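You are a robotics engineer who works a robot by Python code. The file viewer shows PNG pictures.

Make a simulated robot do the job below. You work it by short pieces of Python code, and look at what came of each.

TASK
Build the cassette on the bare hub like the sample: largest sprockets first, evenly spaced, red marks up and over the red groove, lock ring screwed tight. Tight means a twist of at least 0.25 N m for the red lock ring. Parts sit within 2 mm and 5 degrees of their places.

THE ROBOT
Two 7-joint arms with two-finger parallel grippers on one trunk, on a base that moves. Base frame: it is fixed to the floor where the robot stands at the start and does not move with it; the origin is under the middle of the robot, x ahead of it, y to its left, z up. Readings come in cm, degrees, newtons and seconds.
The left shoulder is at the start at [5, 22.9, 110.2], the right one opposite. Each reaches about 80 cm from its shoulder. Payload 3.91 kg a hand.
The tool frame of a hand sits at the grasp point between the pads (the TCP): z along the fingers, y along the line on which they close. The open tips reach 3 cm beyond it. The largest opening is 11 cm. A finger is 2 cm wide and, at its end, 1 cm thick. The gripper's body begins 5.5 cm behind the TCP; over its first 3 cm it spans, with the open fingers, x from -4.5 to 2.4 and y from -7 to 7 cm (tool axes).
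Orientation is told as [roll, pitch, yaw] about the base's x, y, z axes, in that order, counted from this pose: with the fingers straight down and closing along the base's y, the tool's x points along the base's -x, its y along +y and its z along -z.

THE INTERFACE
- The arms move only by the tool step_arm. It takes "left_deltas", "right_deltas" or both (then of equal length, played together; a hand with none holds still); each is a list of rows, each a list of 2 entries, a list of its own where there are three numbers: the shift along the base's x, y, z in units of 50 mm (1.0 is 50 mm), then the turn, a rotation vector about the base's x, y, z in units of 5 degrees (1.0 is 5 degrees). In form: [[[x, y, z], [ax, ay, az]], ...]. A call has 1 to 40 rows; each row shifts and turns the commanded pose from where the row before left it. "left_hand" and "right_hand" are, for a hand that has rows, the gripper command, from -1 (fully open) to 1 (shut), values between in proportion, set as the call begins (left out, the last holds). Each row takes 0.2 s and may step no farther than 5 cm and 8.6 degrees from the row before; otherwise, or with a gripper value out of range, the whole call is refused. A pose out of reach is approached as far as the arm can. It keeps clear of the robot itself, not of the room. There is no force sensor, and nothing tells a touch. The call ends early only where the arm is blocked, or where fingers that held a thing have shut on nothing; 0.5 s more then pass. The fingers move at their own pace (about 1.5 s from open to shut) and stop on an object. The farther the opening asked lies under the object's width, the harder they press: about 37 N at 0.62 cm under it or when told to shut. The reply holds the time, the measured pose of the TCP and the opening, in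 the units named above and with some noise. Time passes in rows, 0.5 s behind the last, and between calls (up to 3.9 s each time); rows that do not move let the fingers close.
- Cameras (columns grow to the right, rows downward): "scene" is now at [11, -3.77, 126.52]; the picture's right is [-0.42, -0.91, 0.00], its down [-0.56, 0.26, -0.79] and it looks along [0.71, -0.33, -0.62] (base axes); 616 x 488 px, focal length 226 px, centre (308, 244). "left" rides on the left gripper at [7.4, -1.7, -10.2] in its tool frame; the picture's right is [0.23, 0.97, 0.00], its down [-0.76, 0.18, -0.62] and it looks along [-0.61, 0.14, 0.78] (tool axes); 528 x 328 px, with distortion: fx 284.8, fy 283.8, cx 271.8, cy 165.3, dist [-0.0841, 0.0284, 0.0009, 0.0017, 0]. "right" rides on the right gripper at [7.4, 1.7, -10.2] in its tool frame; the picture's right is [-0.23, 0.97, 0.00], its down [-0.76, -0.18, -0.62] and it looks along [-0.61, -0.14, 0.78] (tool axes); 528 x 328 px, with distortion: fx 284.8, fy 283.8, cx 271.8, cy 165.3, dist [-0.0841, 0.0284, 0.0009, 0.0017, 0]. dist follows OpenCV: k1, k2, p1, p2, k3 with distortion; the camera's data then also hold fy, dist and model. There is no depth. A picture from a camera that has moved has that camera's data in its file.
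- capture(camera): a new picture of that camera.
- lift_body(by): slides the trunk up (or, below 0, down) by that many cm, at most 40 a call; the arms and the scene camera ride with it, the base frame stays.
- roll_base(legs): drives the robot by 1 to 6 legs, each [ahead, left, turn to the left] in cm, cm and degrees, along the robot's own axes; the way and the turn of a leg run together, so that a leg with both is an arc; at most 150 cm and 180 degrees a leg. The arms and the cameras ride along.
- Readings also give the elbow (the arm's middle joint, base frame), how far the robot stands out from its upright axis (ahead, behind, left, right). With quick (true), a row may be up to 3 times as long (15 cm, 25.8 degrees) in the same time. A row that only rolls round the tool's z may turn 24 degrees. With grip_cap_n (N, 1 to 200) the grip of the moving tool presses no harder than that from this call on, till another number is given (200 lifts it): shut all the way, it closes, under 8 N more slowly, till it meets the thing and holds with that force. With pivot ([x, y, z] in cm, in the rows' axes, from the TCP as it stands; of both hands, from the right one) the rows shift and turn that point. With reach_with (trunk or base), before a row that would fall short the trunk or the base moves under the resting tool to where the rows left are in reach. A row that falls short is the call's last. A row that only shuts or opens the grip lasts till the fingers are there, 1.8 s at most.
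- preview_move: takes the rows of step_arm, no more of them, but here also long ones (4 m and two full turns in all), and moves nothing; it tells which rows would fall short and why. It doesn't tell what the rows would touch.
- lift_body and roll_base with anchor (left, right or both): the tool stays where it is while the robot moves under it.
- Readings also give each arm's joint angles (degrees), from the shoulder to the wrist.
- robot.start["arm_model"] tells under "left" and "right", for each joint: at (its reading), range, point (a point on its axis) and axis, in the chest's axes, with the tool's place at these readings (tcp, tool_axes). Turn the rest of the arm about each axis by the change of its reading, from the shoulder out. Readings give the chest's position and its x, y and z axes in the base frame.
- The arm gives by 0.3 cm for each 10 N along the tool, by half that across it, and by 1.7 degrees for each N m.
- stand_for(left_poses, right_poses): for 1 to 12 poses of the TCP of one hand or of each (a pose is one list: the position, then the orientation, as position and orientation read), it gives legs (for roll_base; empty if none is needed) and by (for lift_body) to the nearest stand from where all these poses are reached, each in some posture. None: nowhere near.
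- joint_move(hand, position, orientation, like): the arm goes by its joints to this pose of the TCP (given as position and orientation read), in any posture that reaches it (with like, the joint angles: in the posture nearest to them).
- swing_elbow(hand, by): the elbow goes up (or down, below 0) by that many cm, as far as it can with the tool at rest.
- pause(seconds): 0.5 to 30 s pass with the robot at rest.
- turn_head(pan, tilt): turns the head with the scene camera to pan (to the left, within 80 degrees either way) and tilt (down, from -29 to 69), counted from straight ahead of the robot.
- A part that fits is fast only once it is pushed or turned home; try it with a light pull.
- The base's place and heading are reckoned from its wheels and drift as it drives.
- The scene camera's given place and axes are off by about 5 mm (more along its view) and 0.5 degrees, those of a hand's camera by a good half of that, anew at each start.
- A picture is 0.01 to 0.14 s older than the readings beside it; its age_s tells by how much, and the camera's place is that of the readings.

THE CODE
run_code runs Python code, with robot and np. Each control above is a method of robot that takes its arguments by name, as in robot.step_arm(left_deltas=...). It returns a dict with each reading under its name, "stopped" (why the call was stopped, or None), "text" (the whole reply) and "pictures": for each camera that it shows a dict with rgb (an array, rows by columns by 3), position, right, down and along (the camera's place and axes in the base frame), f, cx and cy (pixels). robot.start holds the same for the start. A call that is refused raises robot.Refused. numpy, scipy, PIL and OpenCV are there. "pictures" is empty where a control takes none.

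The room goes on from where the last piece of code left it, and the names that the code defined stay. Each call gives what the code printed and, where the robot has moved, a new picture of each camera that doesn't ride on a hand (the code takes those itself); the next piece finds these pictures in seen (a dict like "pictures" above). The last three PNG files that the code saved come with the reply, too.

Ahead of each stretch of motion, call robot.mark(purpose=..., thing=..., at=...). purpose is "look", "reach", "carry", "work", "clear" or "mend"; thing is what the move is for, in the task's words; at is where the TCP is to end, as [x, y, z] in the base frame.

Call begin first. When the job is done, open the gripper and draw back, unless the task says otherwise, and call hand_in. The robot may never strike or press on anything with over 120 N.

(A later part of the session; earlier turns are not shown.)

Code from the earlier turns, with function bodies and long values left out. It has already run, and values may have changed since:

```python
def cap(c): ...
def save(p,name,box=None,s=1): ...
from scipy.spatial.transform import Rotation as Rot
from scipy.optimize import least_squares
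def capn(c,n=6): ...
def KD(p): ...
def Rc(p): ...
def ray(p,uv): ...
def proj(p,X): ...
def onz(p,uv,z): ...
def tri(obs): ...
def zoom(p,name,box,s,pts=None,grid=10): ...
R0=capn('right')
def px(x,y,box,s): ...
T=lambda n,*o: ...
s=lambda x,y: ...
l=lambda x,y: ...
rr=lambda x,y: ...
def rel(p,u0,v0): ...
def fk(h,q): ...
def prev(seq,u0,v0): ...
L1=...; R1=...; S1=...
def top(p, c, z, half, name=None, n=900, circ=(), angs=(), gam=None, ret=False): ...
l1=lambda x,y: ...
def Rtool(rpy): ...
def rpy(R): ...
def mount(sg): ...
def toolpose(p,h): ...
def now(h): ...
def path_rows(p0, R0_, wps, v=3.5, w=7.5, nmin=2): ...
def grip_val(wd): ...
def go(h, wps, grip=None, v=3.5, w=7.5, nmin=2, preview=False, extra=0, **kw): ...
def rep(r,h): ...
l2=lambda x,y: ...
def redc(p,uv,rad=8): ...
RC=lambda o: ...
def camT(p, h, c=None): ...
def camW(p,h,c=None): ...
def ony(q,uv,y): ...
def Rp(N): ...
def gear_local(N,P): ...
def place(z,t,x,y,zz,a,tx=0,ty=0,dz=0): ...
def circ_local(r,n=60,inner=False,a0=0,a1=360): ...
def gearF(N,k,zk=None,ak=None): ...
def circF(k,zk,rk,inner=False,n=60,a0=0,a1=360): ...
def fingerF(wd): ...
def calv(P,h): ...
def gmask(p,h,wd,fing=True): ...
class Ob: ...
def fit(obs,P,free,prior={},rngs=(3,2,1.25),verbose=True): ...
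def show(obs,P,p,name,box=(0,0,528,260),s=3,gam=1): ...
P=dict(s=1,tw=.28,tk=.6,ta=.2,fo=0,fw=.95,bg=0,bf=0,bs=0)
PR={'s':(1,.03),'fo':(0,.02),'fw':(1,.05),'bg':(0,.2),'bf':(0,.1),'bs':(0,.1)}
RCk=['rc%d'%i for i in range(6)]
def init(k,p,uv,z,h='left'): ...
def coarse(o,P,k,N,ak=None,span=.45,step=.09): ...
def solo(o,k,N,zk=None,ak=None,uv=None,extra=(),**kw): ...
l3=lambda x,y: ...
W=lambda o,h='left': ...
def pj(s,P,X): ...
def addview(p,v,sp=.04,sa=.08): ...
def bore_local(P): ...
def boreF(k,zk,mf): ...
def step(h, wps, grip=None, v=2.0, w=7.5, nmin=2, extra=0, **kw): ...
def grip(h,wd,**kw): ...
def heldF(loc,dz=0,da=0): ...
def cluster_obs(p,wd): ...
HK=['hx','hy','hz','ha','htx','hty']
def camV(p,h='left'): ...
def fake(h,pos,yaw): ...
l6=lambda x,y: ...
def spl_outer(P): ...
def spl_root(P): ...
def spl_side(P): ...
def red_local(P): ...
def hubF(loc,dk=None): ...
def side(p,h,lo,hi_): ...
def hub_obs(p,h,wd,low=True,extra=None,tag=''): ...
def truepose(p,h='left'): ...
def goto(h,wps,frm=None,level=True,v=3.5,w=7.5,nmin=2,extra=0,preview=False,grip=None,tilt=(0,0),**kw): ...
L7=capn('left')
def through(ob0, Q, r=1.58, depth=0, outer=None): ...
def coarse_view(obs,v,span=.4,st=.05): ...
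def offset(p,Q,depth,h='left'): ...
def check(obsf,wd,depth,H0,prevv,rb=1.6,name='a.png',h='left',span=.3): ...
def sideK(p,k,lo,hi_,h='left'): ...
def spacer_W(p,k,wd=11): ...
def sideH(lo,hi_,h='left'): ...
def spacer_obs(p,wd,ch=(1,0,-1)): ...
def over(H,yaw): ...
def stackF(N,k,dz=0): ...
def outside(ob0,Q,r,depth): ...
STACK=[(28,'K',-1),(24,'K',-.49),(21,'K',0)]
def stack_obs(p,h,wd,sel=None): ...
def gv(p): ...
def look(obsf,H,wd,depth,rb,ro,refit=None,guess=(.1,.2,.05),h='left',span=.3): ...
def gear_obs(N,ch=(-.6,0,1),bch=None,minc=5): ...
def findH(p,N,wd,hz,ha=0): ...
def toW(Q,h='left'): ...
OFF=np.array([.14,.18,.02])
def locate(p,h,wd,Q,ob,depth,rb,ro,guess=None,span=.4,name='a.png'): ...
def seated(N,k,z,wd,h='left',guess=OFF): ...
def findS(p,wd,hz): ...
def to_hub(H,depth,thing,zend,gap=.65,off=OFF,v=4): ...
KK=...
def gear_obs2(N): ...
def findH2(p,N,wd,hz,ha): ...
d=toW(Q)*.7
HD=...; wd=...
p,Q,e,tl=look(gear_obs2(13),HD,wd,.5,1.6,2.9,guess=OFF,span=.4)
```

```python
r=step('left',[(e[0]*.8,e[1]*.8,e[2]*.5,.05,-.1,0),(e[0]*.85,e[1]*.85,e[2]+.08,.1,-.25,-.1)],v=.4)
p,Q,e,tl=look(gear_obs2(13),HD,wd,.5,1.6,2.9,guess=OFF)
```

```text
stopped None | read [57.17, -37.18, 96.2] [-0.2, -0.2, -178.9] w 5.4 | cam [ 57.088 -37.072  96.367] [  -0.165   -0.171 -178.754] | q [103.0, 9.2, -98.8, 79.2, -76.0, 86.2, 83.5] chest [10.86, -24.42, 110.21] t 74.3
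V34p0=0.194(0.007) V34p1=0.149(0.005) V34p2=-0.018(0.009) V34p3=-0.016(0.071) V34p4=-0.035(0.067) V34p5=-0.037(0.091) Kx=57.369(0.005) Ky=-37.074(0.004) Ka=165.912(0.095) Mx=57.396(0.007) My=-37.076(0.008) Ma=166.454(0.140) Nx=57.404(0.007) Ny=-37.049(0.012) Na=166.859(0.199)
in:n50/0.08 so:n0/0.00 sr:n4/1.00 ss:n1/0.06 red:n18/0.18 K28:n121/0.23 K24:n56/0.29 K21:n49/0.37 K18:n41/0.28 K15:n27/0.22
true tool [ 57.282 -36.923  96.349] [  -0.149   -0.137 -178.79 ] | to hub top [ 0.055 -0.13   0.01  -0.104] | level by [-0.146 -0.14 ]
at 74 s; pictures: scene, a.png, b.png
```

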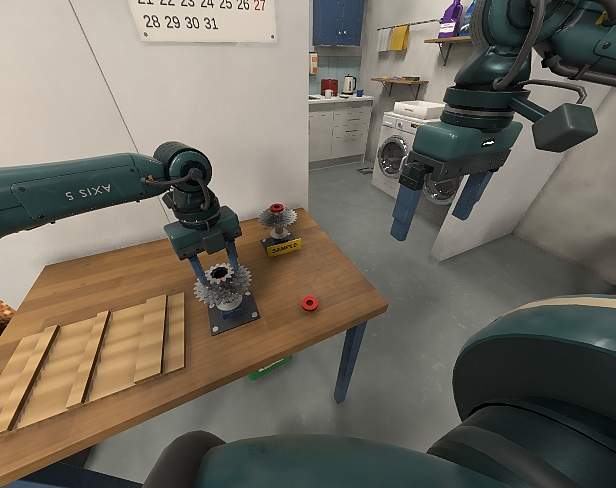

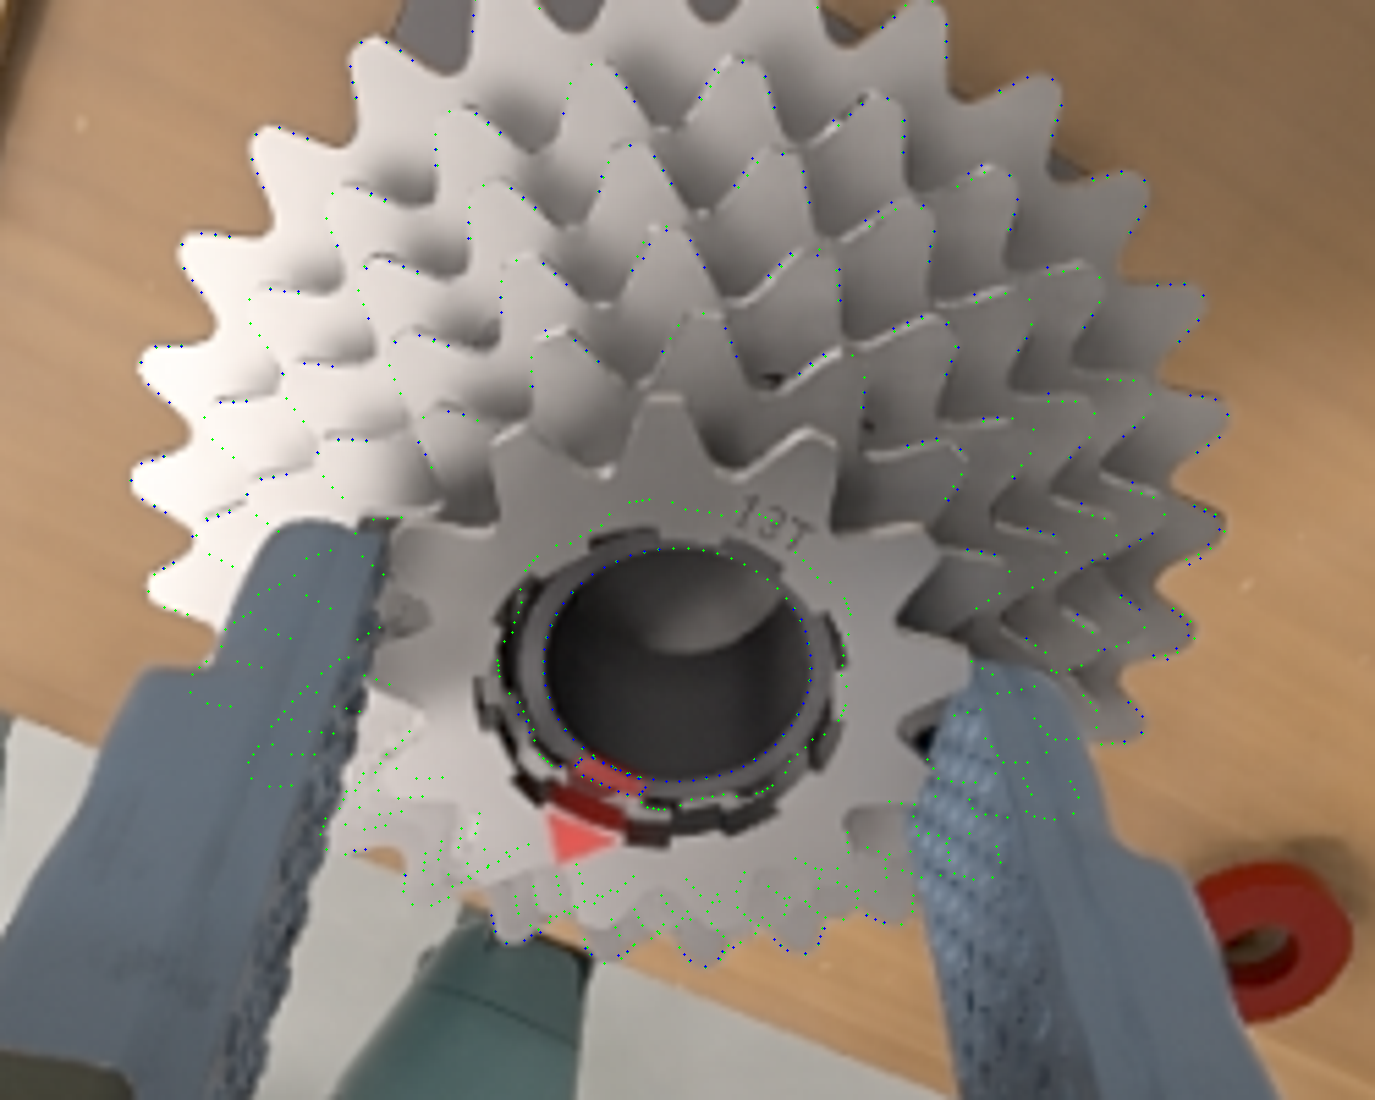

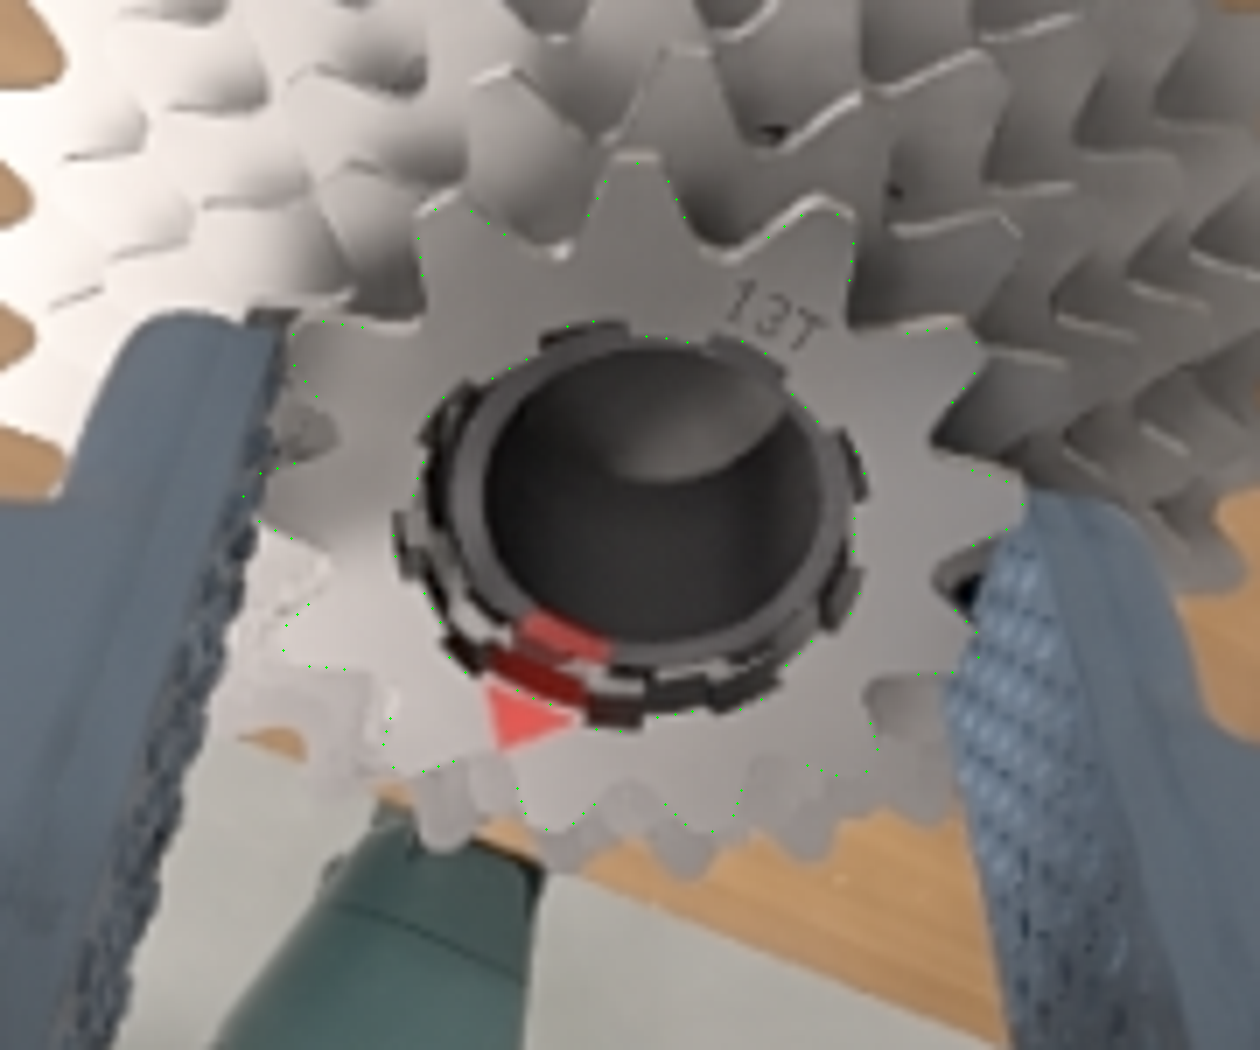

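```python
r=step('left',[(0.04,-0.1,-0.05,0),(0.04,-0.11,-0.43,0)],v=.18)
p,Q,e,tl=look(gear_obs2(13),HD,wd,.5,1.6,2.9,guess=OFF)
```

```text
stopped None | read [57.15, -37.29, 95.74] [-0.2, -0.2, -178.9] w 5.4 | cam [ 57.125 -37.066  95.865] [  -0.245   -0.172 -178.846] | q [102.5, 9.0, -99.0, 79.0, -76.3, 85.8, 83.5] chest [10.85, -24.42, 110.21] t 75.4
V35p0=0.178(0.006) V35p1=0.015(0.005) V35p2=0.019(0.009) V35p3=0.006(0.069) V35p4=-0.007(0.064) V35p5=-0.041(0.097) Kx=57.363(0.005) Ky=-37.073(0.005) Ka=165.851(0.101) Mx=57.395(0.007) My=-37.075(0.009) Ma=166.331(0.153) Nx=57.402(0.009) Ny=-37.048(0.014) Na=166.784(0.219)
in:n46/0.09 so:n0/0.00 sr:n0/0.00 ss:n0/0.00 red:n0/0.00 K28:n120/0.20 K24:n59/0.28 K21:n46/0.23 K18:n48/0.45 K15:n24/0.50
true tool [ 57.303 -37.05   95.884] [  -0.251   -0.165 -178.887] | to hub top [ 0.036 -0.008  0.475 -0.008] | level by [-0.248 -0.17 ]
at 75 s; pictures: scene, a.png, b.png
```

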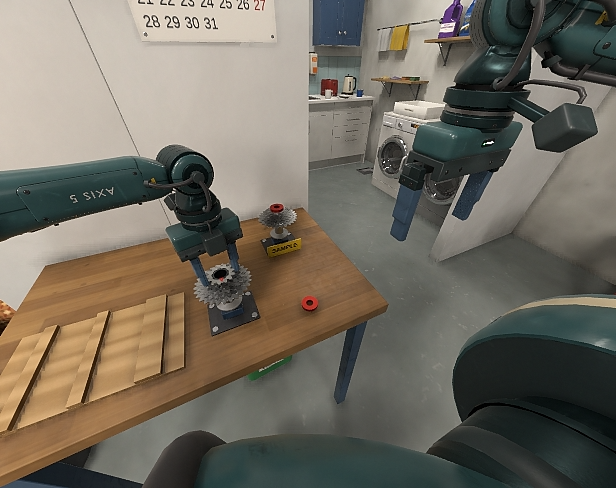

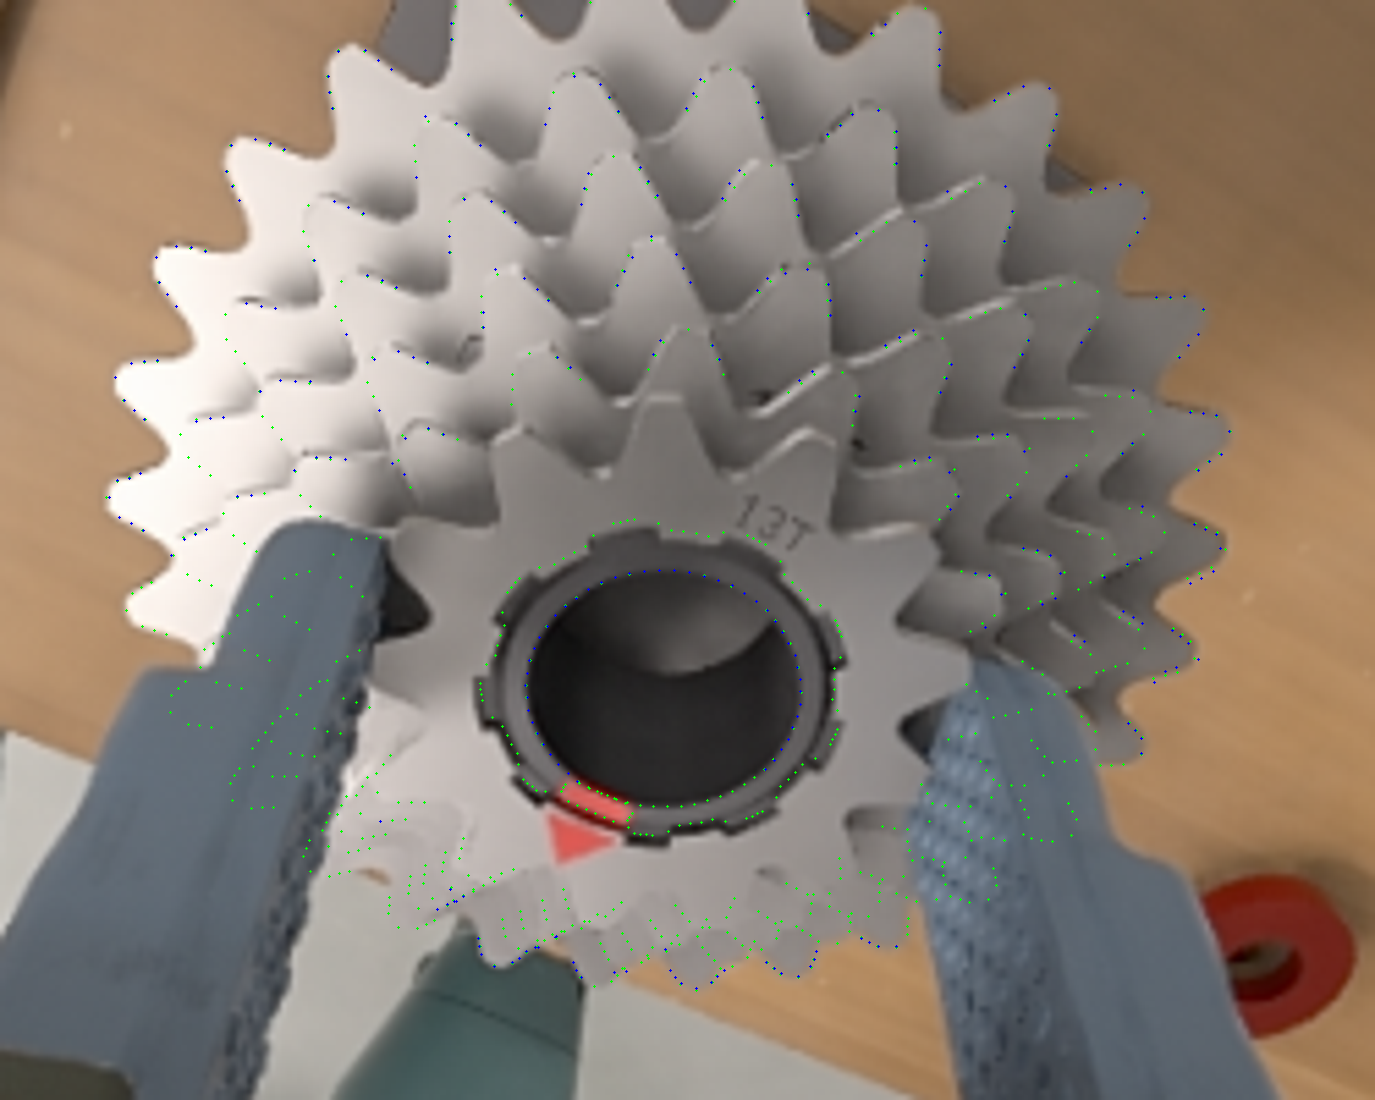

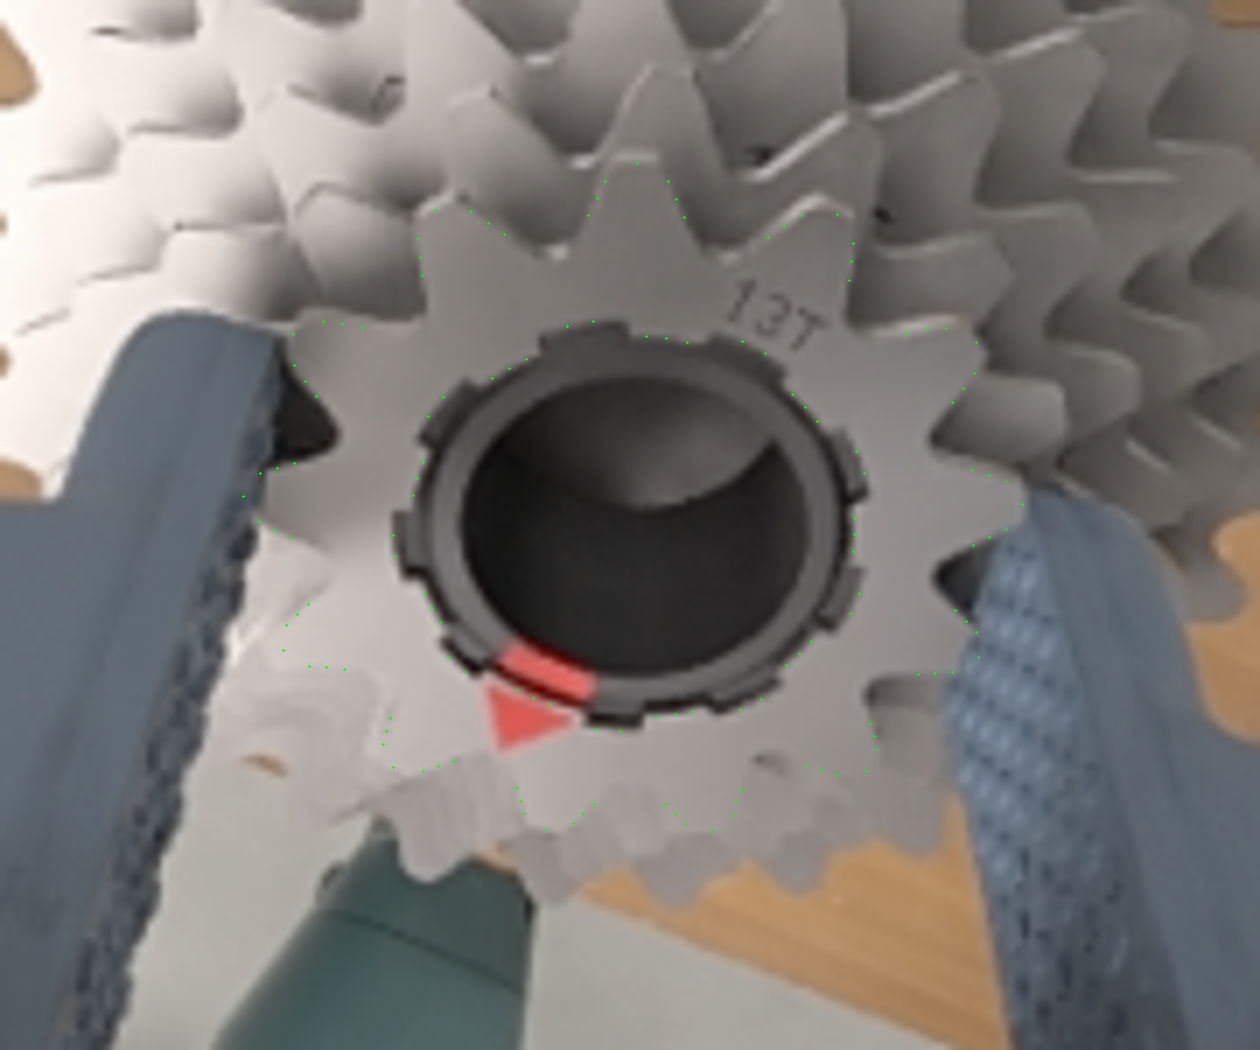

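```python
robot.mark(purpose='clear',thing='13T sprocket',at=[52,-10,106])
r=grip('left',7.5)
p=seated(13,'J',93.22,7.5);L13=p
R2=capn('right');zoom(R2,'b.png',(340,60,420,120),14);zoom(L7,'c.png',(370,110,450,170),14)
fr=[Ob(q,'right',fingerF(11.0),'T',ch=(1,0.3,-0.3),sign=0,fing=False,bias='bf',name='fing') for q in (R0,R1,R2)]
for o in fr:o.mask[:]=0
P.update(rc0=-.2,rc2=.5)
fit(fr,P,RCk,PR,rngs=(8,4,2,1.25))
```

```text
stopped None | read [57.15, -37.29, 95.73] [-0.2, -0.2, -178.9] w 7.51 | cam [ 57.123 -37.067  95.867] [  -0.237   -0.184 -178.847] | q [102.5, 9.0, -99.0, 79.0, -76.3, 85.8, 83.5] chest [10.85, -24.42, 110.21] t 76.2
V36p0=0.167(0.006) V36p1=0.015(0.004) V36p2=-0.003(0.008) V36p3=0.065(0.070) V36p4=-0.088(0.062) V36p5=0.017(0.090) Kx=57.372(0.004) Ky=-37.071(0.004) Ka=165.956(0.094) Mx=57.393(0.006) My=-37.051(0.007) Ma=166.159(0.123) Nx=57.426(0.007) Ny=-37.036(0.007) Na=166.317(0.145)
in:n60/0.12 so:n4/1.44 sr:n4/1.83 ss:n1/1.41 red:n18/0.14 K28:n120/0.21 K24:n63/0.37 K21:n64/0.38 K18:n72/0.53 K15:n64/0.52
Jx=57.423(0.021) Jy=-37.010(0.008) Jz=93.274(0.033) Ja=165.939(0.118)
J:n73/0.53
rc0=-0.703(0.013) rc1=-0.120(0.015) rc2=0.840(0.010) rc3=-0.197(0.067) rc4=0.018(0.060) rc5=0.086(0.016)
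fing:n83/0.08 fing:n84/0.08 fing:n84/0.08
at 76 s; pictures: scene, a.png, b.png, c.png
```

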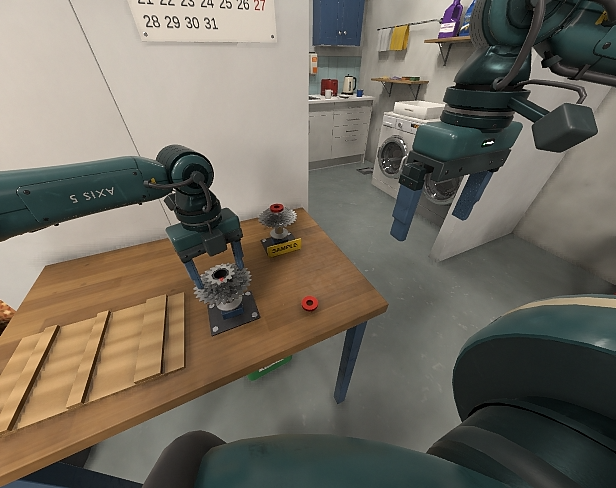

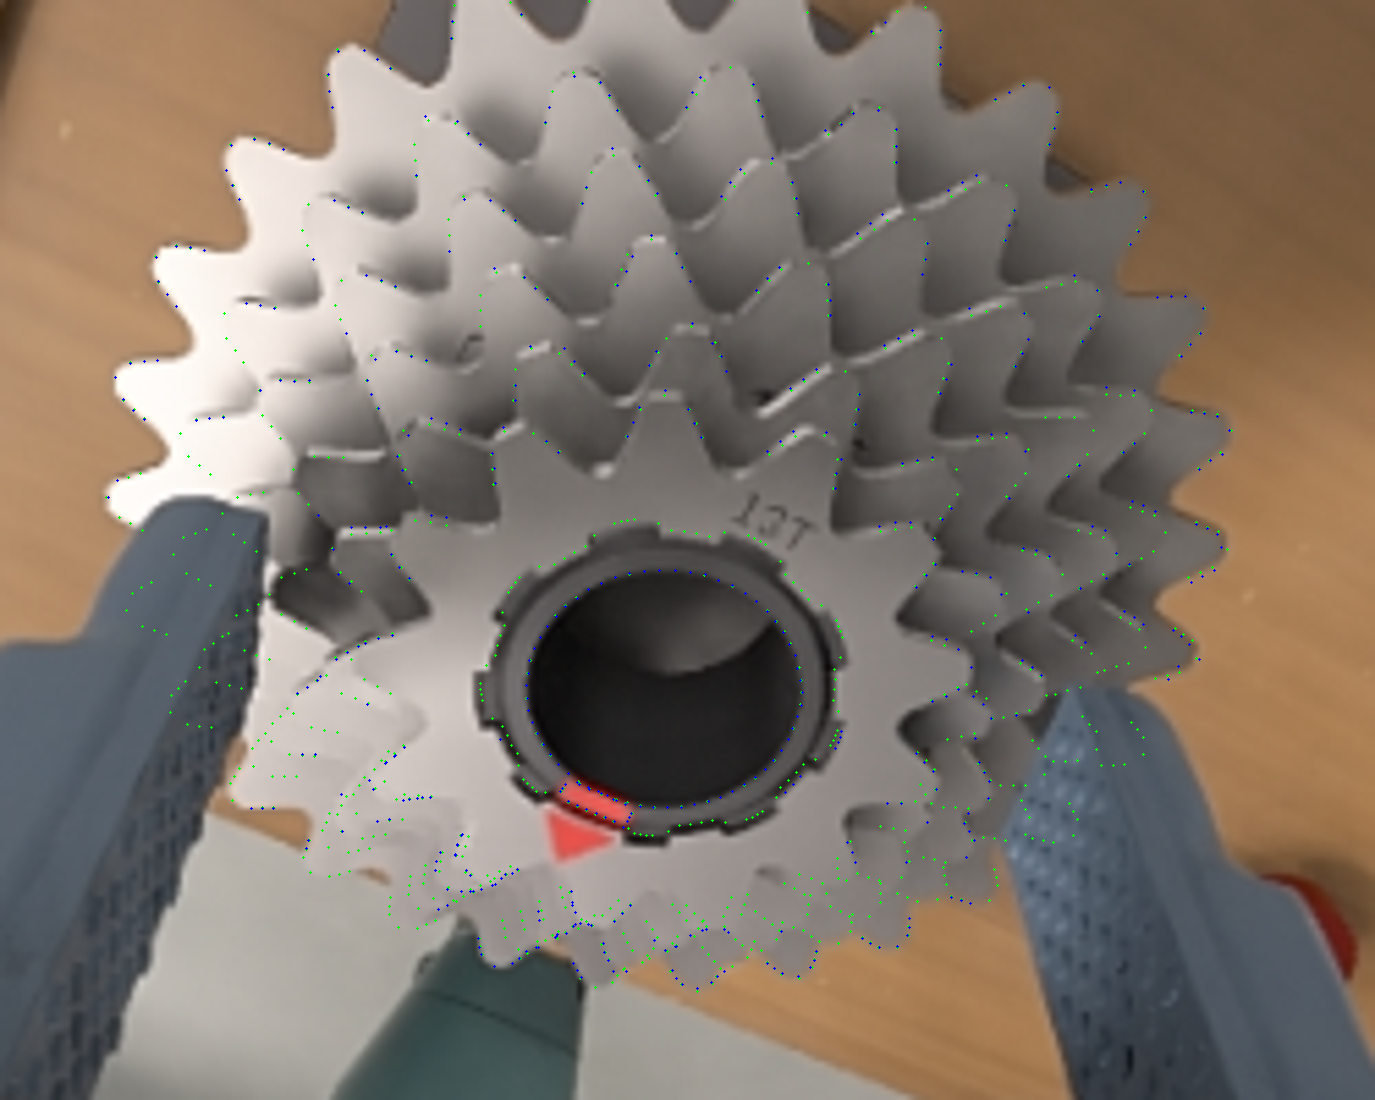

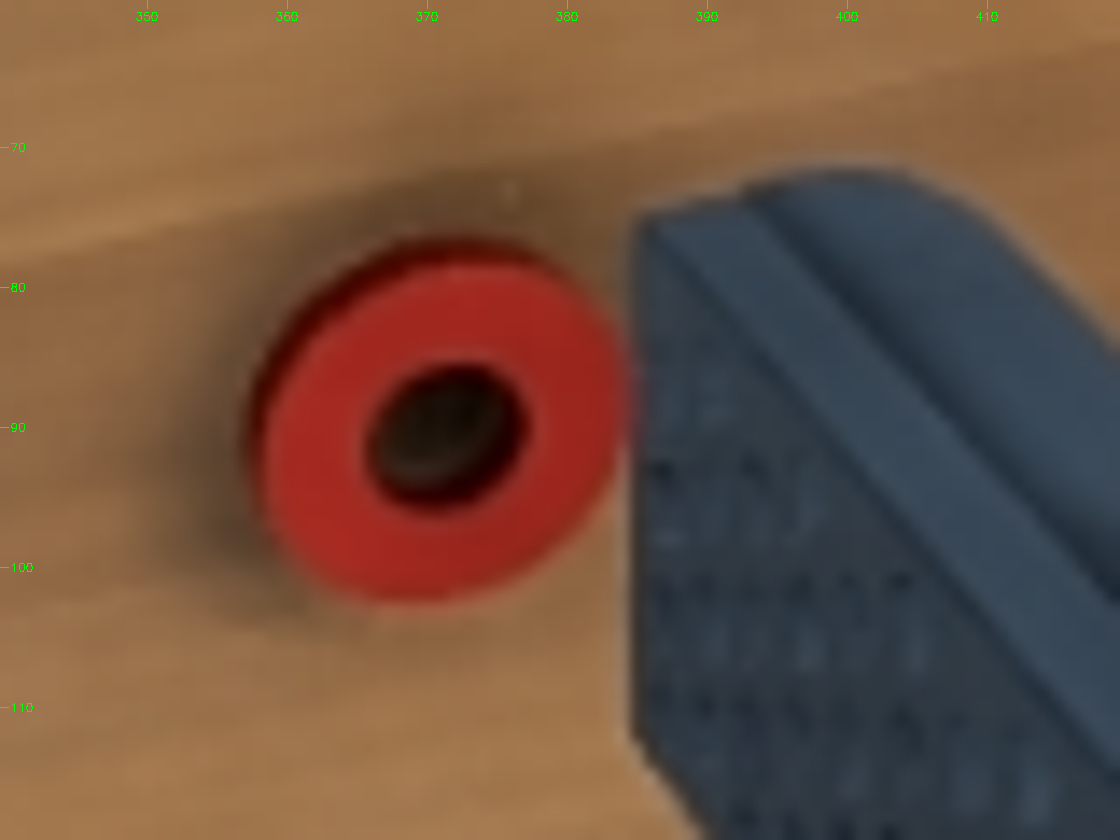

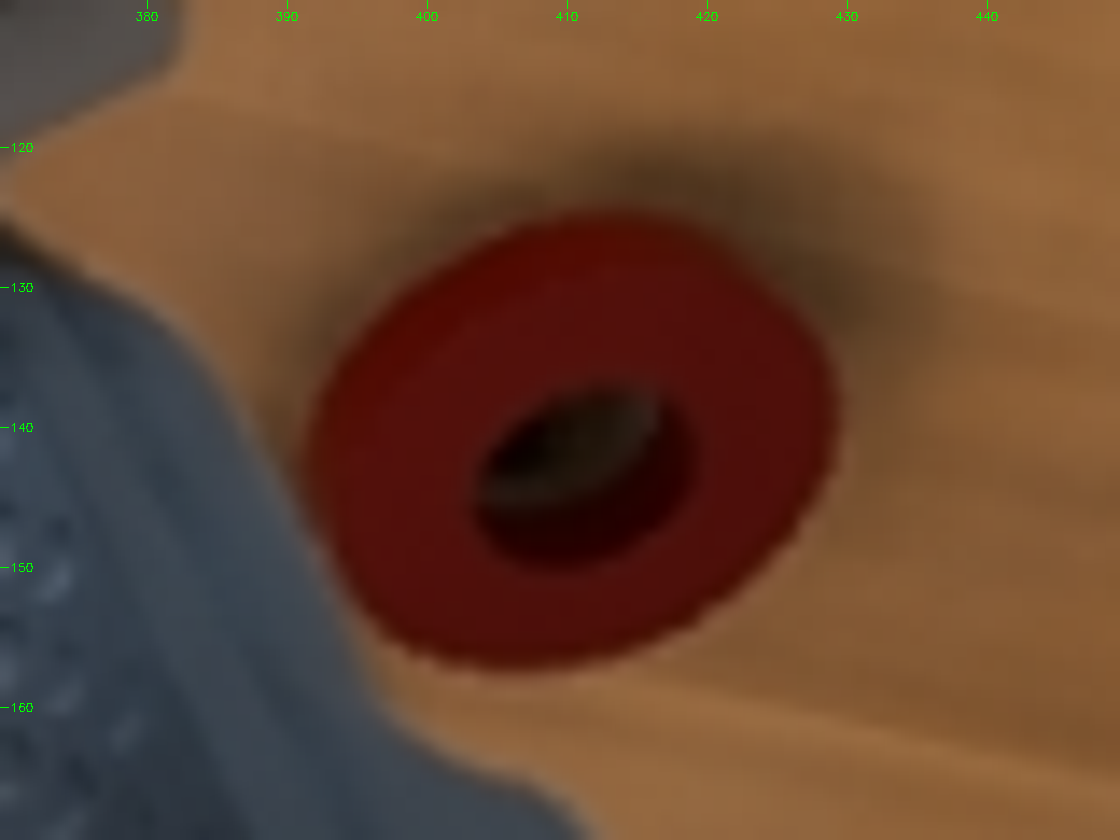

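```python
P['Jz']=93.23;STACK.append((13,'J',0));PR.update(Jx=(P['Hx'],.025),Jy=(P['Hy'],.025),Ja=(P['Ha'],.5));KK+=['Jx','Jy','Ja']
R2c=camW(R2,'right')
T('ring top',(camV(L7),px(585,477,(370,110),14)),(R2c,px(446,438,(340,60),14)))
T('table corner',(camV(L7),px(1473,617,(0,0),3)),(R2c,px(724,197,(0,0),3)))
print('ring diam',np.linalg.norm(np.diff(onz(R2c,[px(262,470,(340,60),14),px(634,405,(340,60),14)],81.9),axis=0)))
T('sample ring',(camV(L1),px(145,495,(0,0),3)),(S1,px(655,96,(195,195),8)))
for y0 in (-13.8,15):
    rows=[[[(47.3-30.65)/5,(-52.9+61.15)/5,(84.3-111.9)/5],[0,0,(y0+13.8)/5]],[[0,0,3],[0,0,0]],[[10/5,15.9/5,-.5],[0,0,(35-y0)/5]],[[0,0,0],[0,0,-30]],[[0,0,0],[0,0,-30]]]
    print(robot.preview_move(right_deltas=rows)['text'])
zoom(L1,'a.png',(5,100,105,180),12)
```

```text
ring top [ 47.101 -52.607  81.155] [array([ 1.1, -0.3]), array([ 0.5, -0.7])]
table corner [ 35.235 -68.579  79.718] [array([ 0.6, -0.1]), array([ 0.2, -0.5])]
ring diam 3.9207720395395396
sample ring [ 71.548 -59.881  94.627] [array([-2.4,  1.3]), array([-0.4,  0.9])]
right hand would fall short: row 3, 4, 5 (row 3: joint 1, 2 at its end (1 is at the shoulder); short by 11.7 cm and 29.0 degrees; the last pose is in reach with the trunk moved by -20.0 cm; with reach_with the robot looks for a place from which the rows are in reach)
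right hand would fall short: row 3, 4, 5 (row 3: joint 1, 2 at its end (1 is at the shoulder); short by 11.7 cm and 12.0 degrees; the last pose is in reach with the trunk moved by -20.0 cm; with reach_with the robot looks for a place from which the rows are in reach)
at 76 s; pictures: scene, a.png
```

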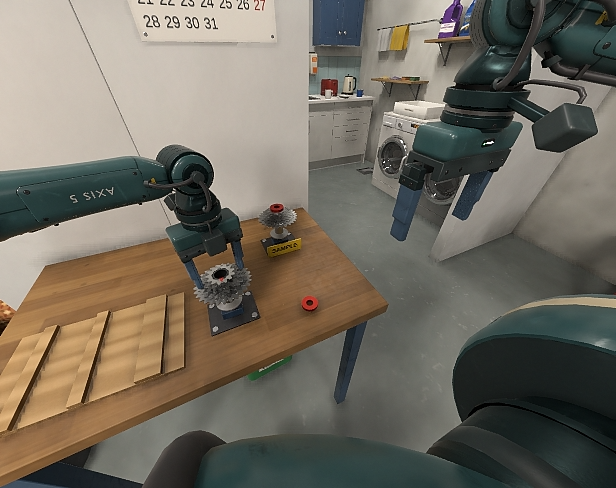

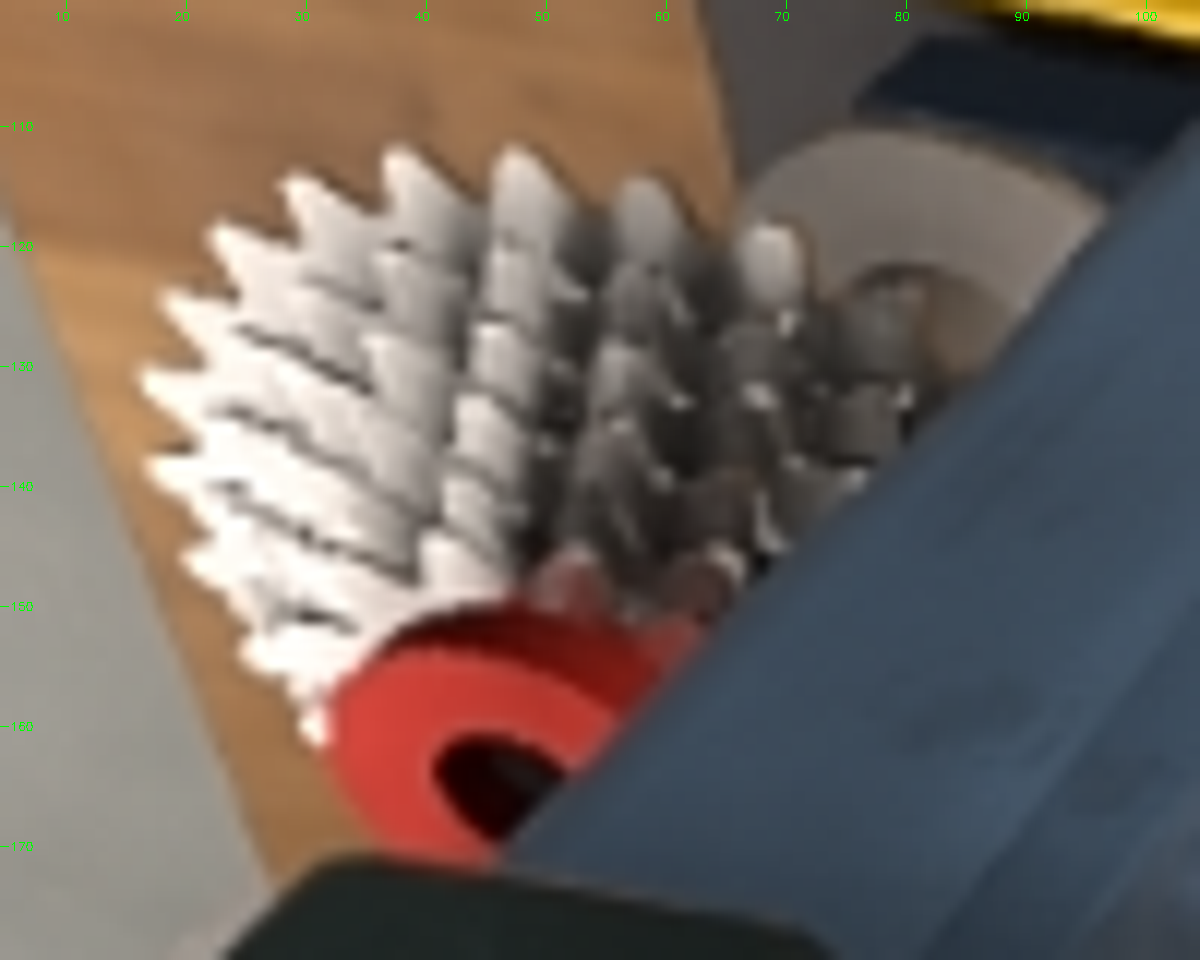

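```python
for yw in (181,200,225):
    print(yw);goto('left',[(57.2,-37.1,98.8,181),(50.5,-47.5,98,yw),(47.1,-52.6,90,yw),(47.1,-52.6,83.3,yw),(47.1,-52.6,92,yw),(50.5,-47.5,99.5,yw+10),(57.2,-37.2,99,255),(57.2,-37.2,97,255)],level=False,preview=True,v=4.5,w=8.3)
# posture estimate
ch=np.array(r['chest position']);CA=np.array(r['chest axes']).T
def ik(h,pos,yaw,q0):
    def f(q):
        t,R,_=fk(h,q);return np.r_[(ch+CA@t-pos),Rot.from_matrix(CA@R@Rtool([0,0,yaw]).T).as_rotvec(degrees=True),.01*(q-q0)]
    q=least_squares(f,q0).x;return q,[ch+CA@a for a in fk(h,q)[2]]
q0=np.array(r['left_joint angles'])
q,pts=ik('left',np.array([47.1,-52.6,83.4]),181,q0);print(q,pts[3],pts[5])
a,b=pts[3],pts[5];c=np.array([57.36,-37.05,93]);u=np.clip(np.dot(c-a,b-a)/np.dot(b-a,b-a),0,1);print(a+u*(b-a)-c)
print(r['right_position'],r['right_elbow'],r['right_joint angles'])
```

```text
181
NOT MOVED 28 every row is in reach
200
NOT MOVED 25 every row is in reach
225
NOT MOVED 27 every row is in reach
[  88.353  -22.531 -105.57    54.019  -82.346   77.05    90.712] [ 44.978 -23.299 108.875] [ 47.103 -52.581 102.405]
[-11.132  -3.474  12.069]
[30.63, -61.19, 111.81] [5.38, -75.51, 123.55] [-0.4, 113.2, 34.9, 124.8, -50.7, 101.7, -133.5]
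at 76 s; pictures: scene
```

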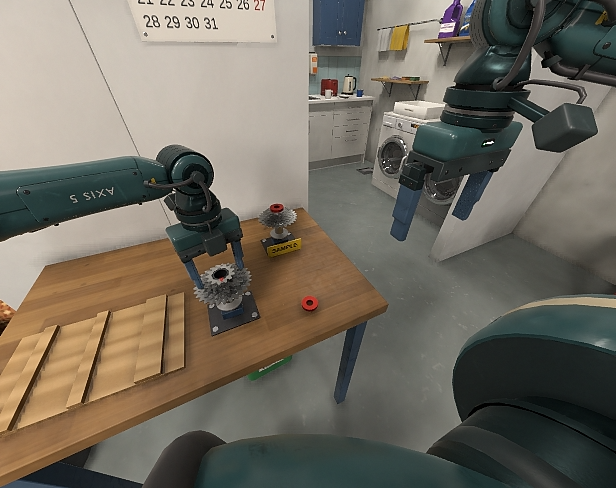

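```python
robot.mark(purpose='reach',thing='red lock ring',at=[47.2,-52.7,83.8])
r=goto('left',[(57.15,-37.15,98.5,181),(51,-47,97.5,181),(47.3,-52.5,90.5,181),(47.1,-52.8,86.5,181)],level=False,v=3.5)
p=capn('left');LR1=p;zoom(p,'a.png',(170,30,370,180),6)
```

```text
stopped None | read [47.0, -52.88, 86.16] [-0.2, -0.2, -178.9] w 7.51 | cam [ 47.135 -52.976  86.397] [  -0.233   -0.185 -178.778] | q [92.0, -22.7, -104.2, 54.3, -79.4, 79.2, 90.7] chest [10.85, -24.42, 110.21] t 78.6
at 79 s; pictures: scene, a.png
```

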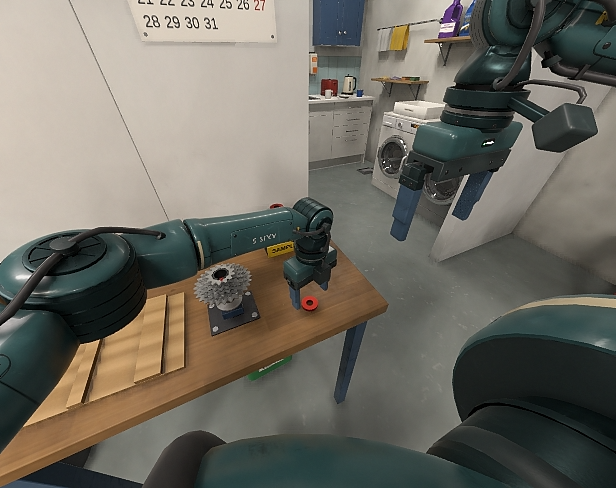

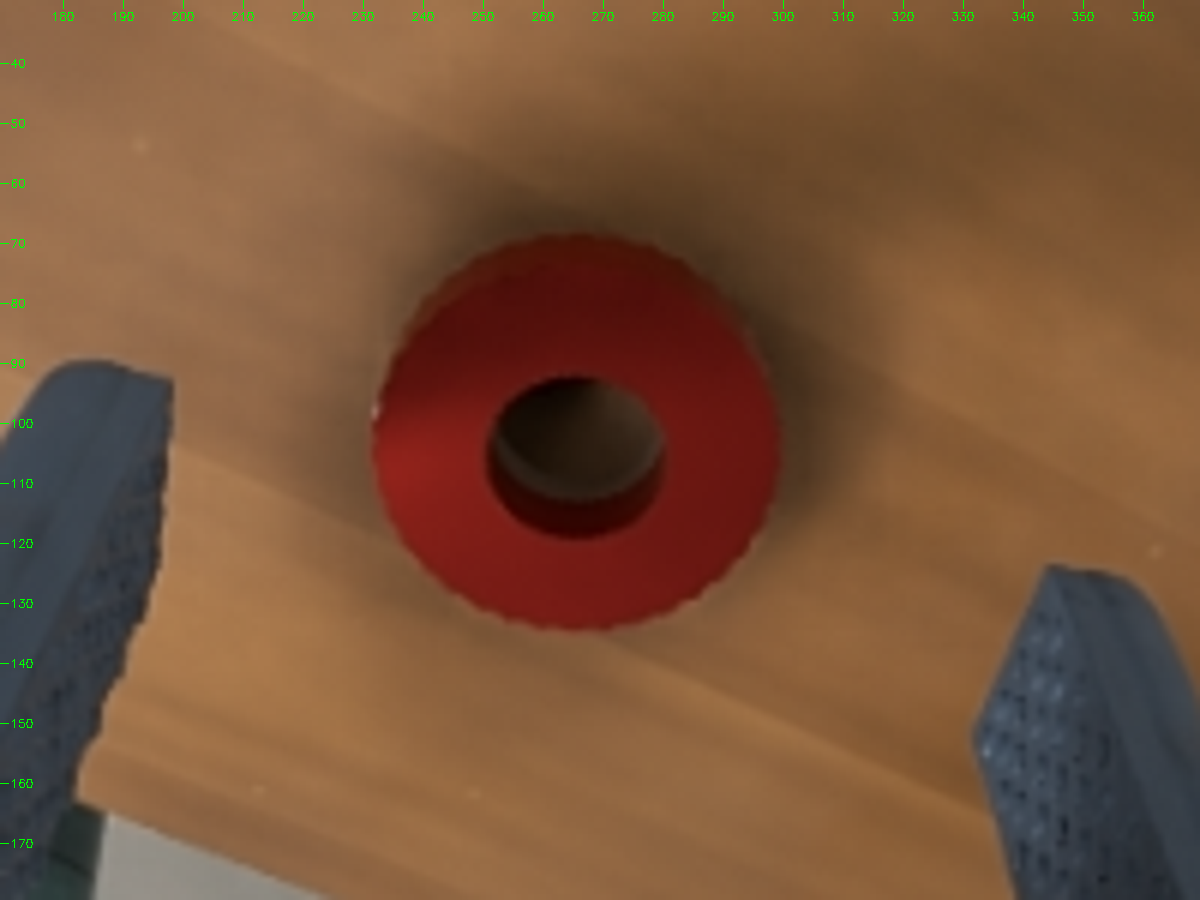

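```python
kR=addview(LR1,'LR1',.15,.1)
for i,m in enumerate((.12,.15,0.03)):P[kR[i]]=m;PR[kR[i]]=(m,.12)
X,e=tri([(camV(L7),px(585,477,(370,110),14)),(camV(LR1),px(576,458,(170,30),6))]);print(X,e)
P.update(Rx=X[0],Ry=X[1],Rz=X[2],Ro=2.0,Ri=.85,Rt=.75)
RED=(1,-1.45,0)
def ring_W(p,wd,h='left'):
    F=lambda rk,inner,low:(lambda P: place(*circ_local(P[rk],72 if rk=='Ro' else 40,inner),P['Rx'],P['Ry'],P['Rz']-(P['Rt'] if low else 0),0))
    kw=dict(wd=wd,minc=4)
    return [Ob(p,h,F('Ro',0,0),ch=RED,sel=sideK(p,'R',-1,0,h),name='of',**kw),Ob(p,h,F('Ro',0,1),ch=RED,sel=sideK(p,'R',.4,1,h),name='on',**kw),
            Ob(p,h,F('Ri',1,0),ch=(1,0,0),name='it',**kw),Ob(p,h,F('Ri',1,1),ch=(0,1,0),sign=1,sel=sideK(p,'R',-1,-.4,h),name='ib',**kw)]
RO=ring_W(LR1,7.5)+ring_W(L7,10.1)
fit(RO,P,['Rx','Ry','Rz','Ro','Ri','Rt']+kR,PR)
t,R=truepose(LR1);print(t,np.array([P['Rx'],P['Ry'],P['Rz']])-t)
show(RO,P,LR1,'a.png',(215,55,320,150),10,.6)
zoom(LR1,'b.png',(0,0,528,260),3,grid=20)
```

```text
[ 46.967 -52.594  80.983] [array([ 0.1, -0.2]), array([-0.3,  0.4])]
Rx=47.058(0.114) Ry=-52.486(0.097) Rz=81.181(0.165) Ro=1.972(0.015) Ri=0.876(0.007) Rt=0.790(0.012) LR1p0=0.074(0.063) LR1p1=0.242(0.086) LR1p2=-0.042(0.070) LR1p3=0.031(0.097) LR1p4=0.007(0.096) LR1p5=-0.000(0.100)
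of:n36/0.10 on:n24/0.12 it:n40/0.11 ib:n15/0.21 of:n20/0.06 on:n20/0.09 it:n37/0.12 ib:n14/0.17
[ 47.209 -52.735  86.355] [-0.152  0.249 -5.174]
at 79 s; pictures: a.png, b.png
```

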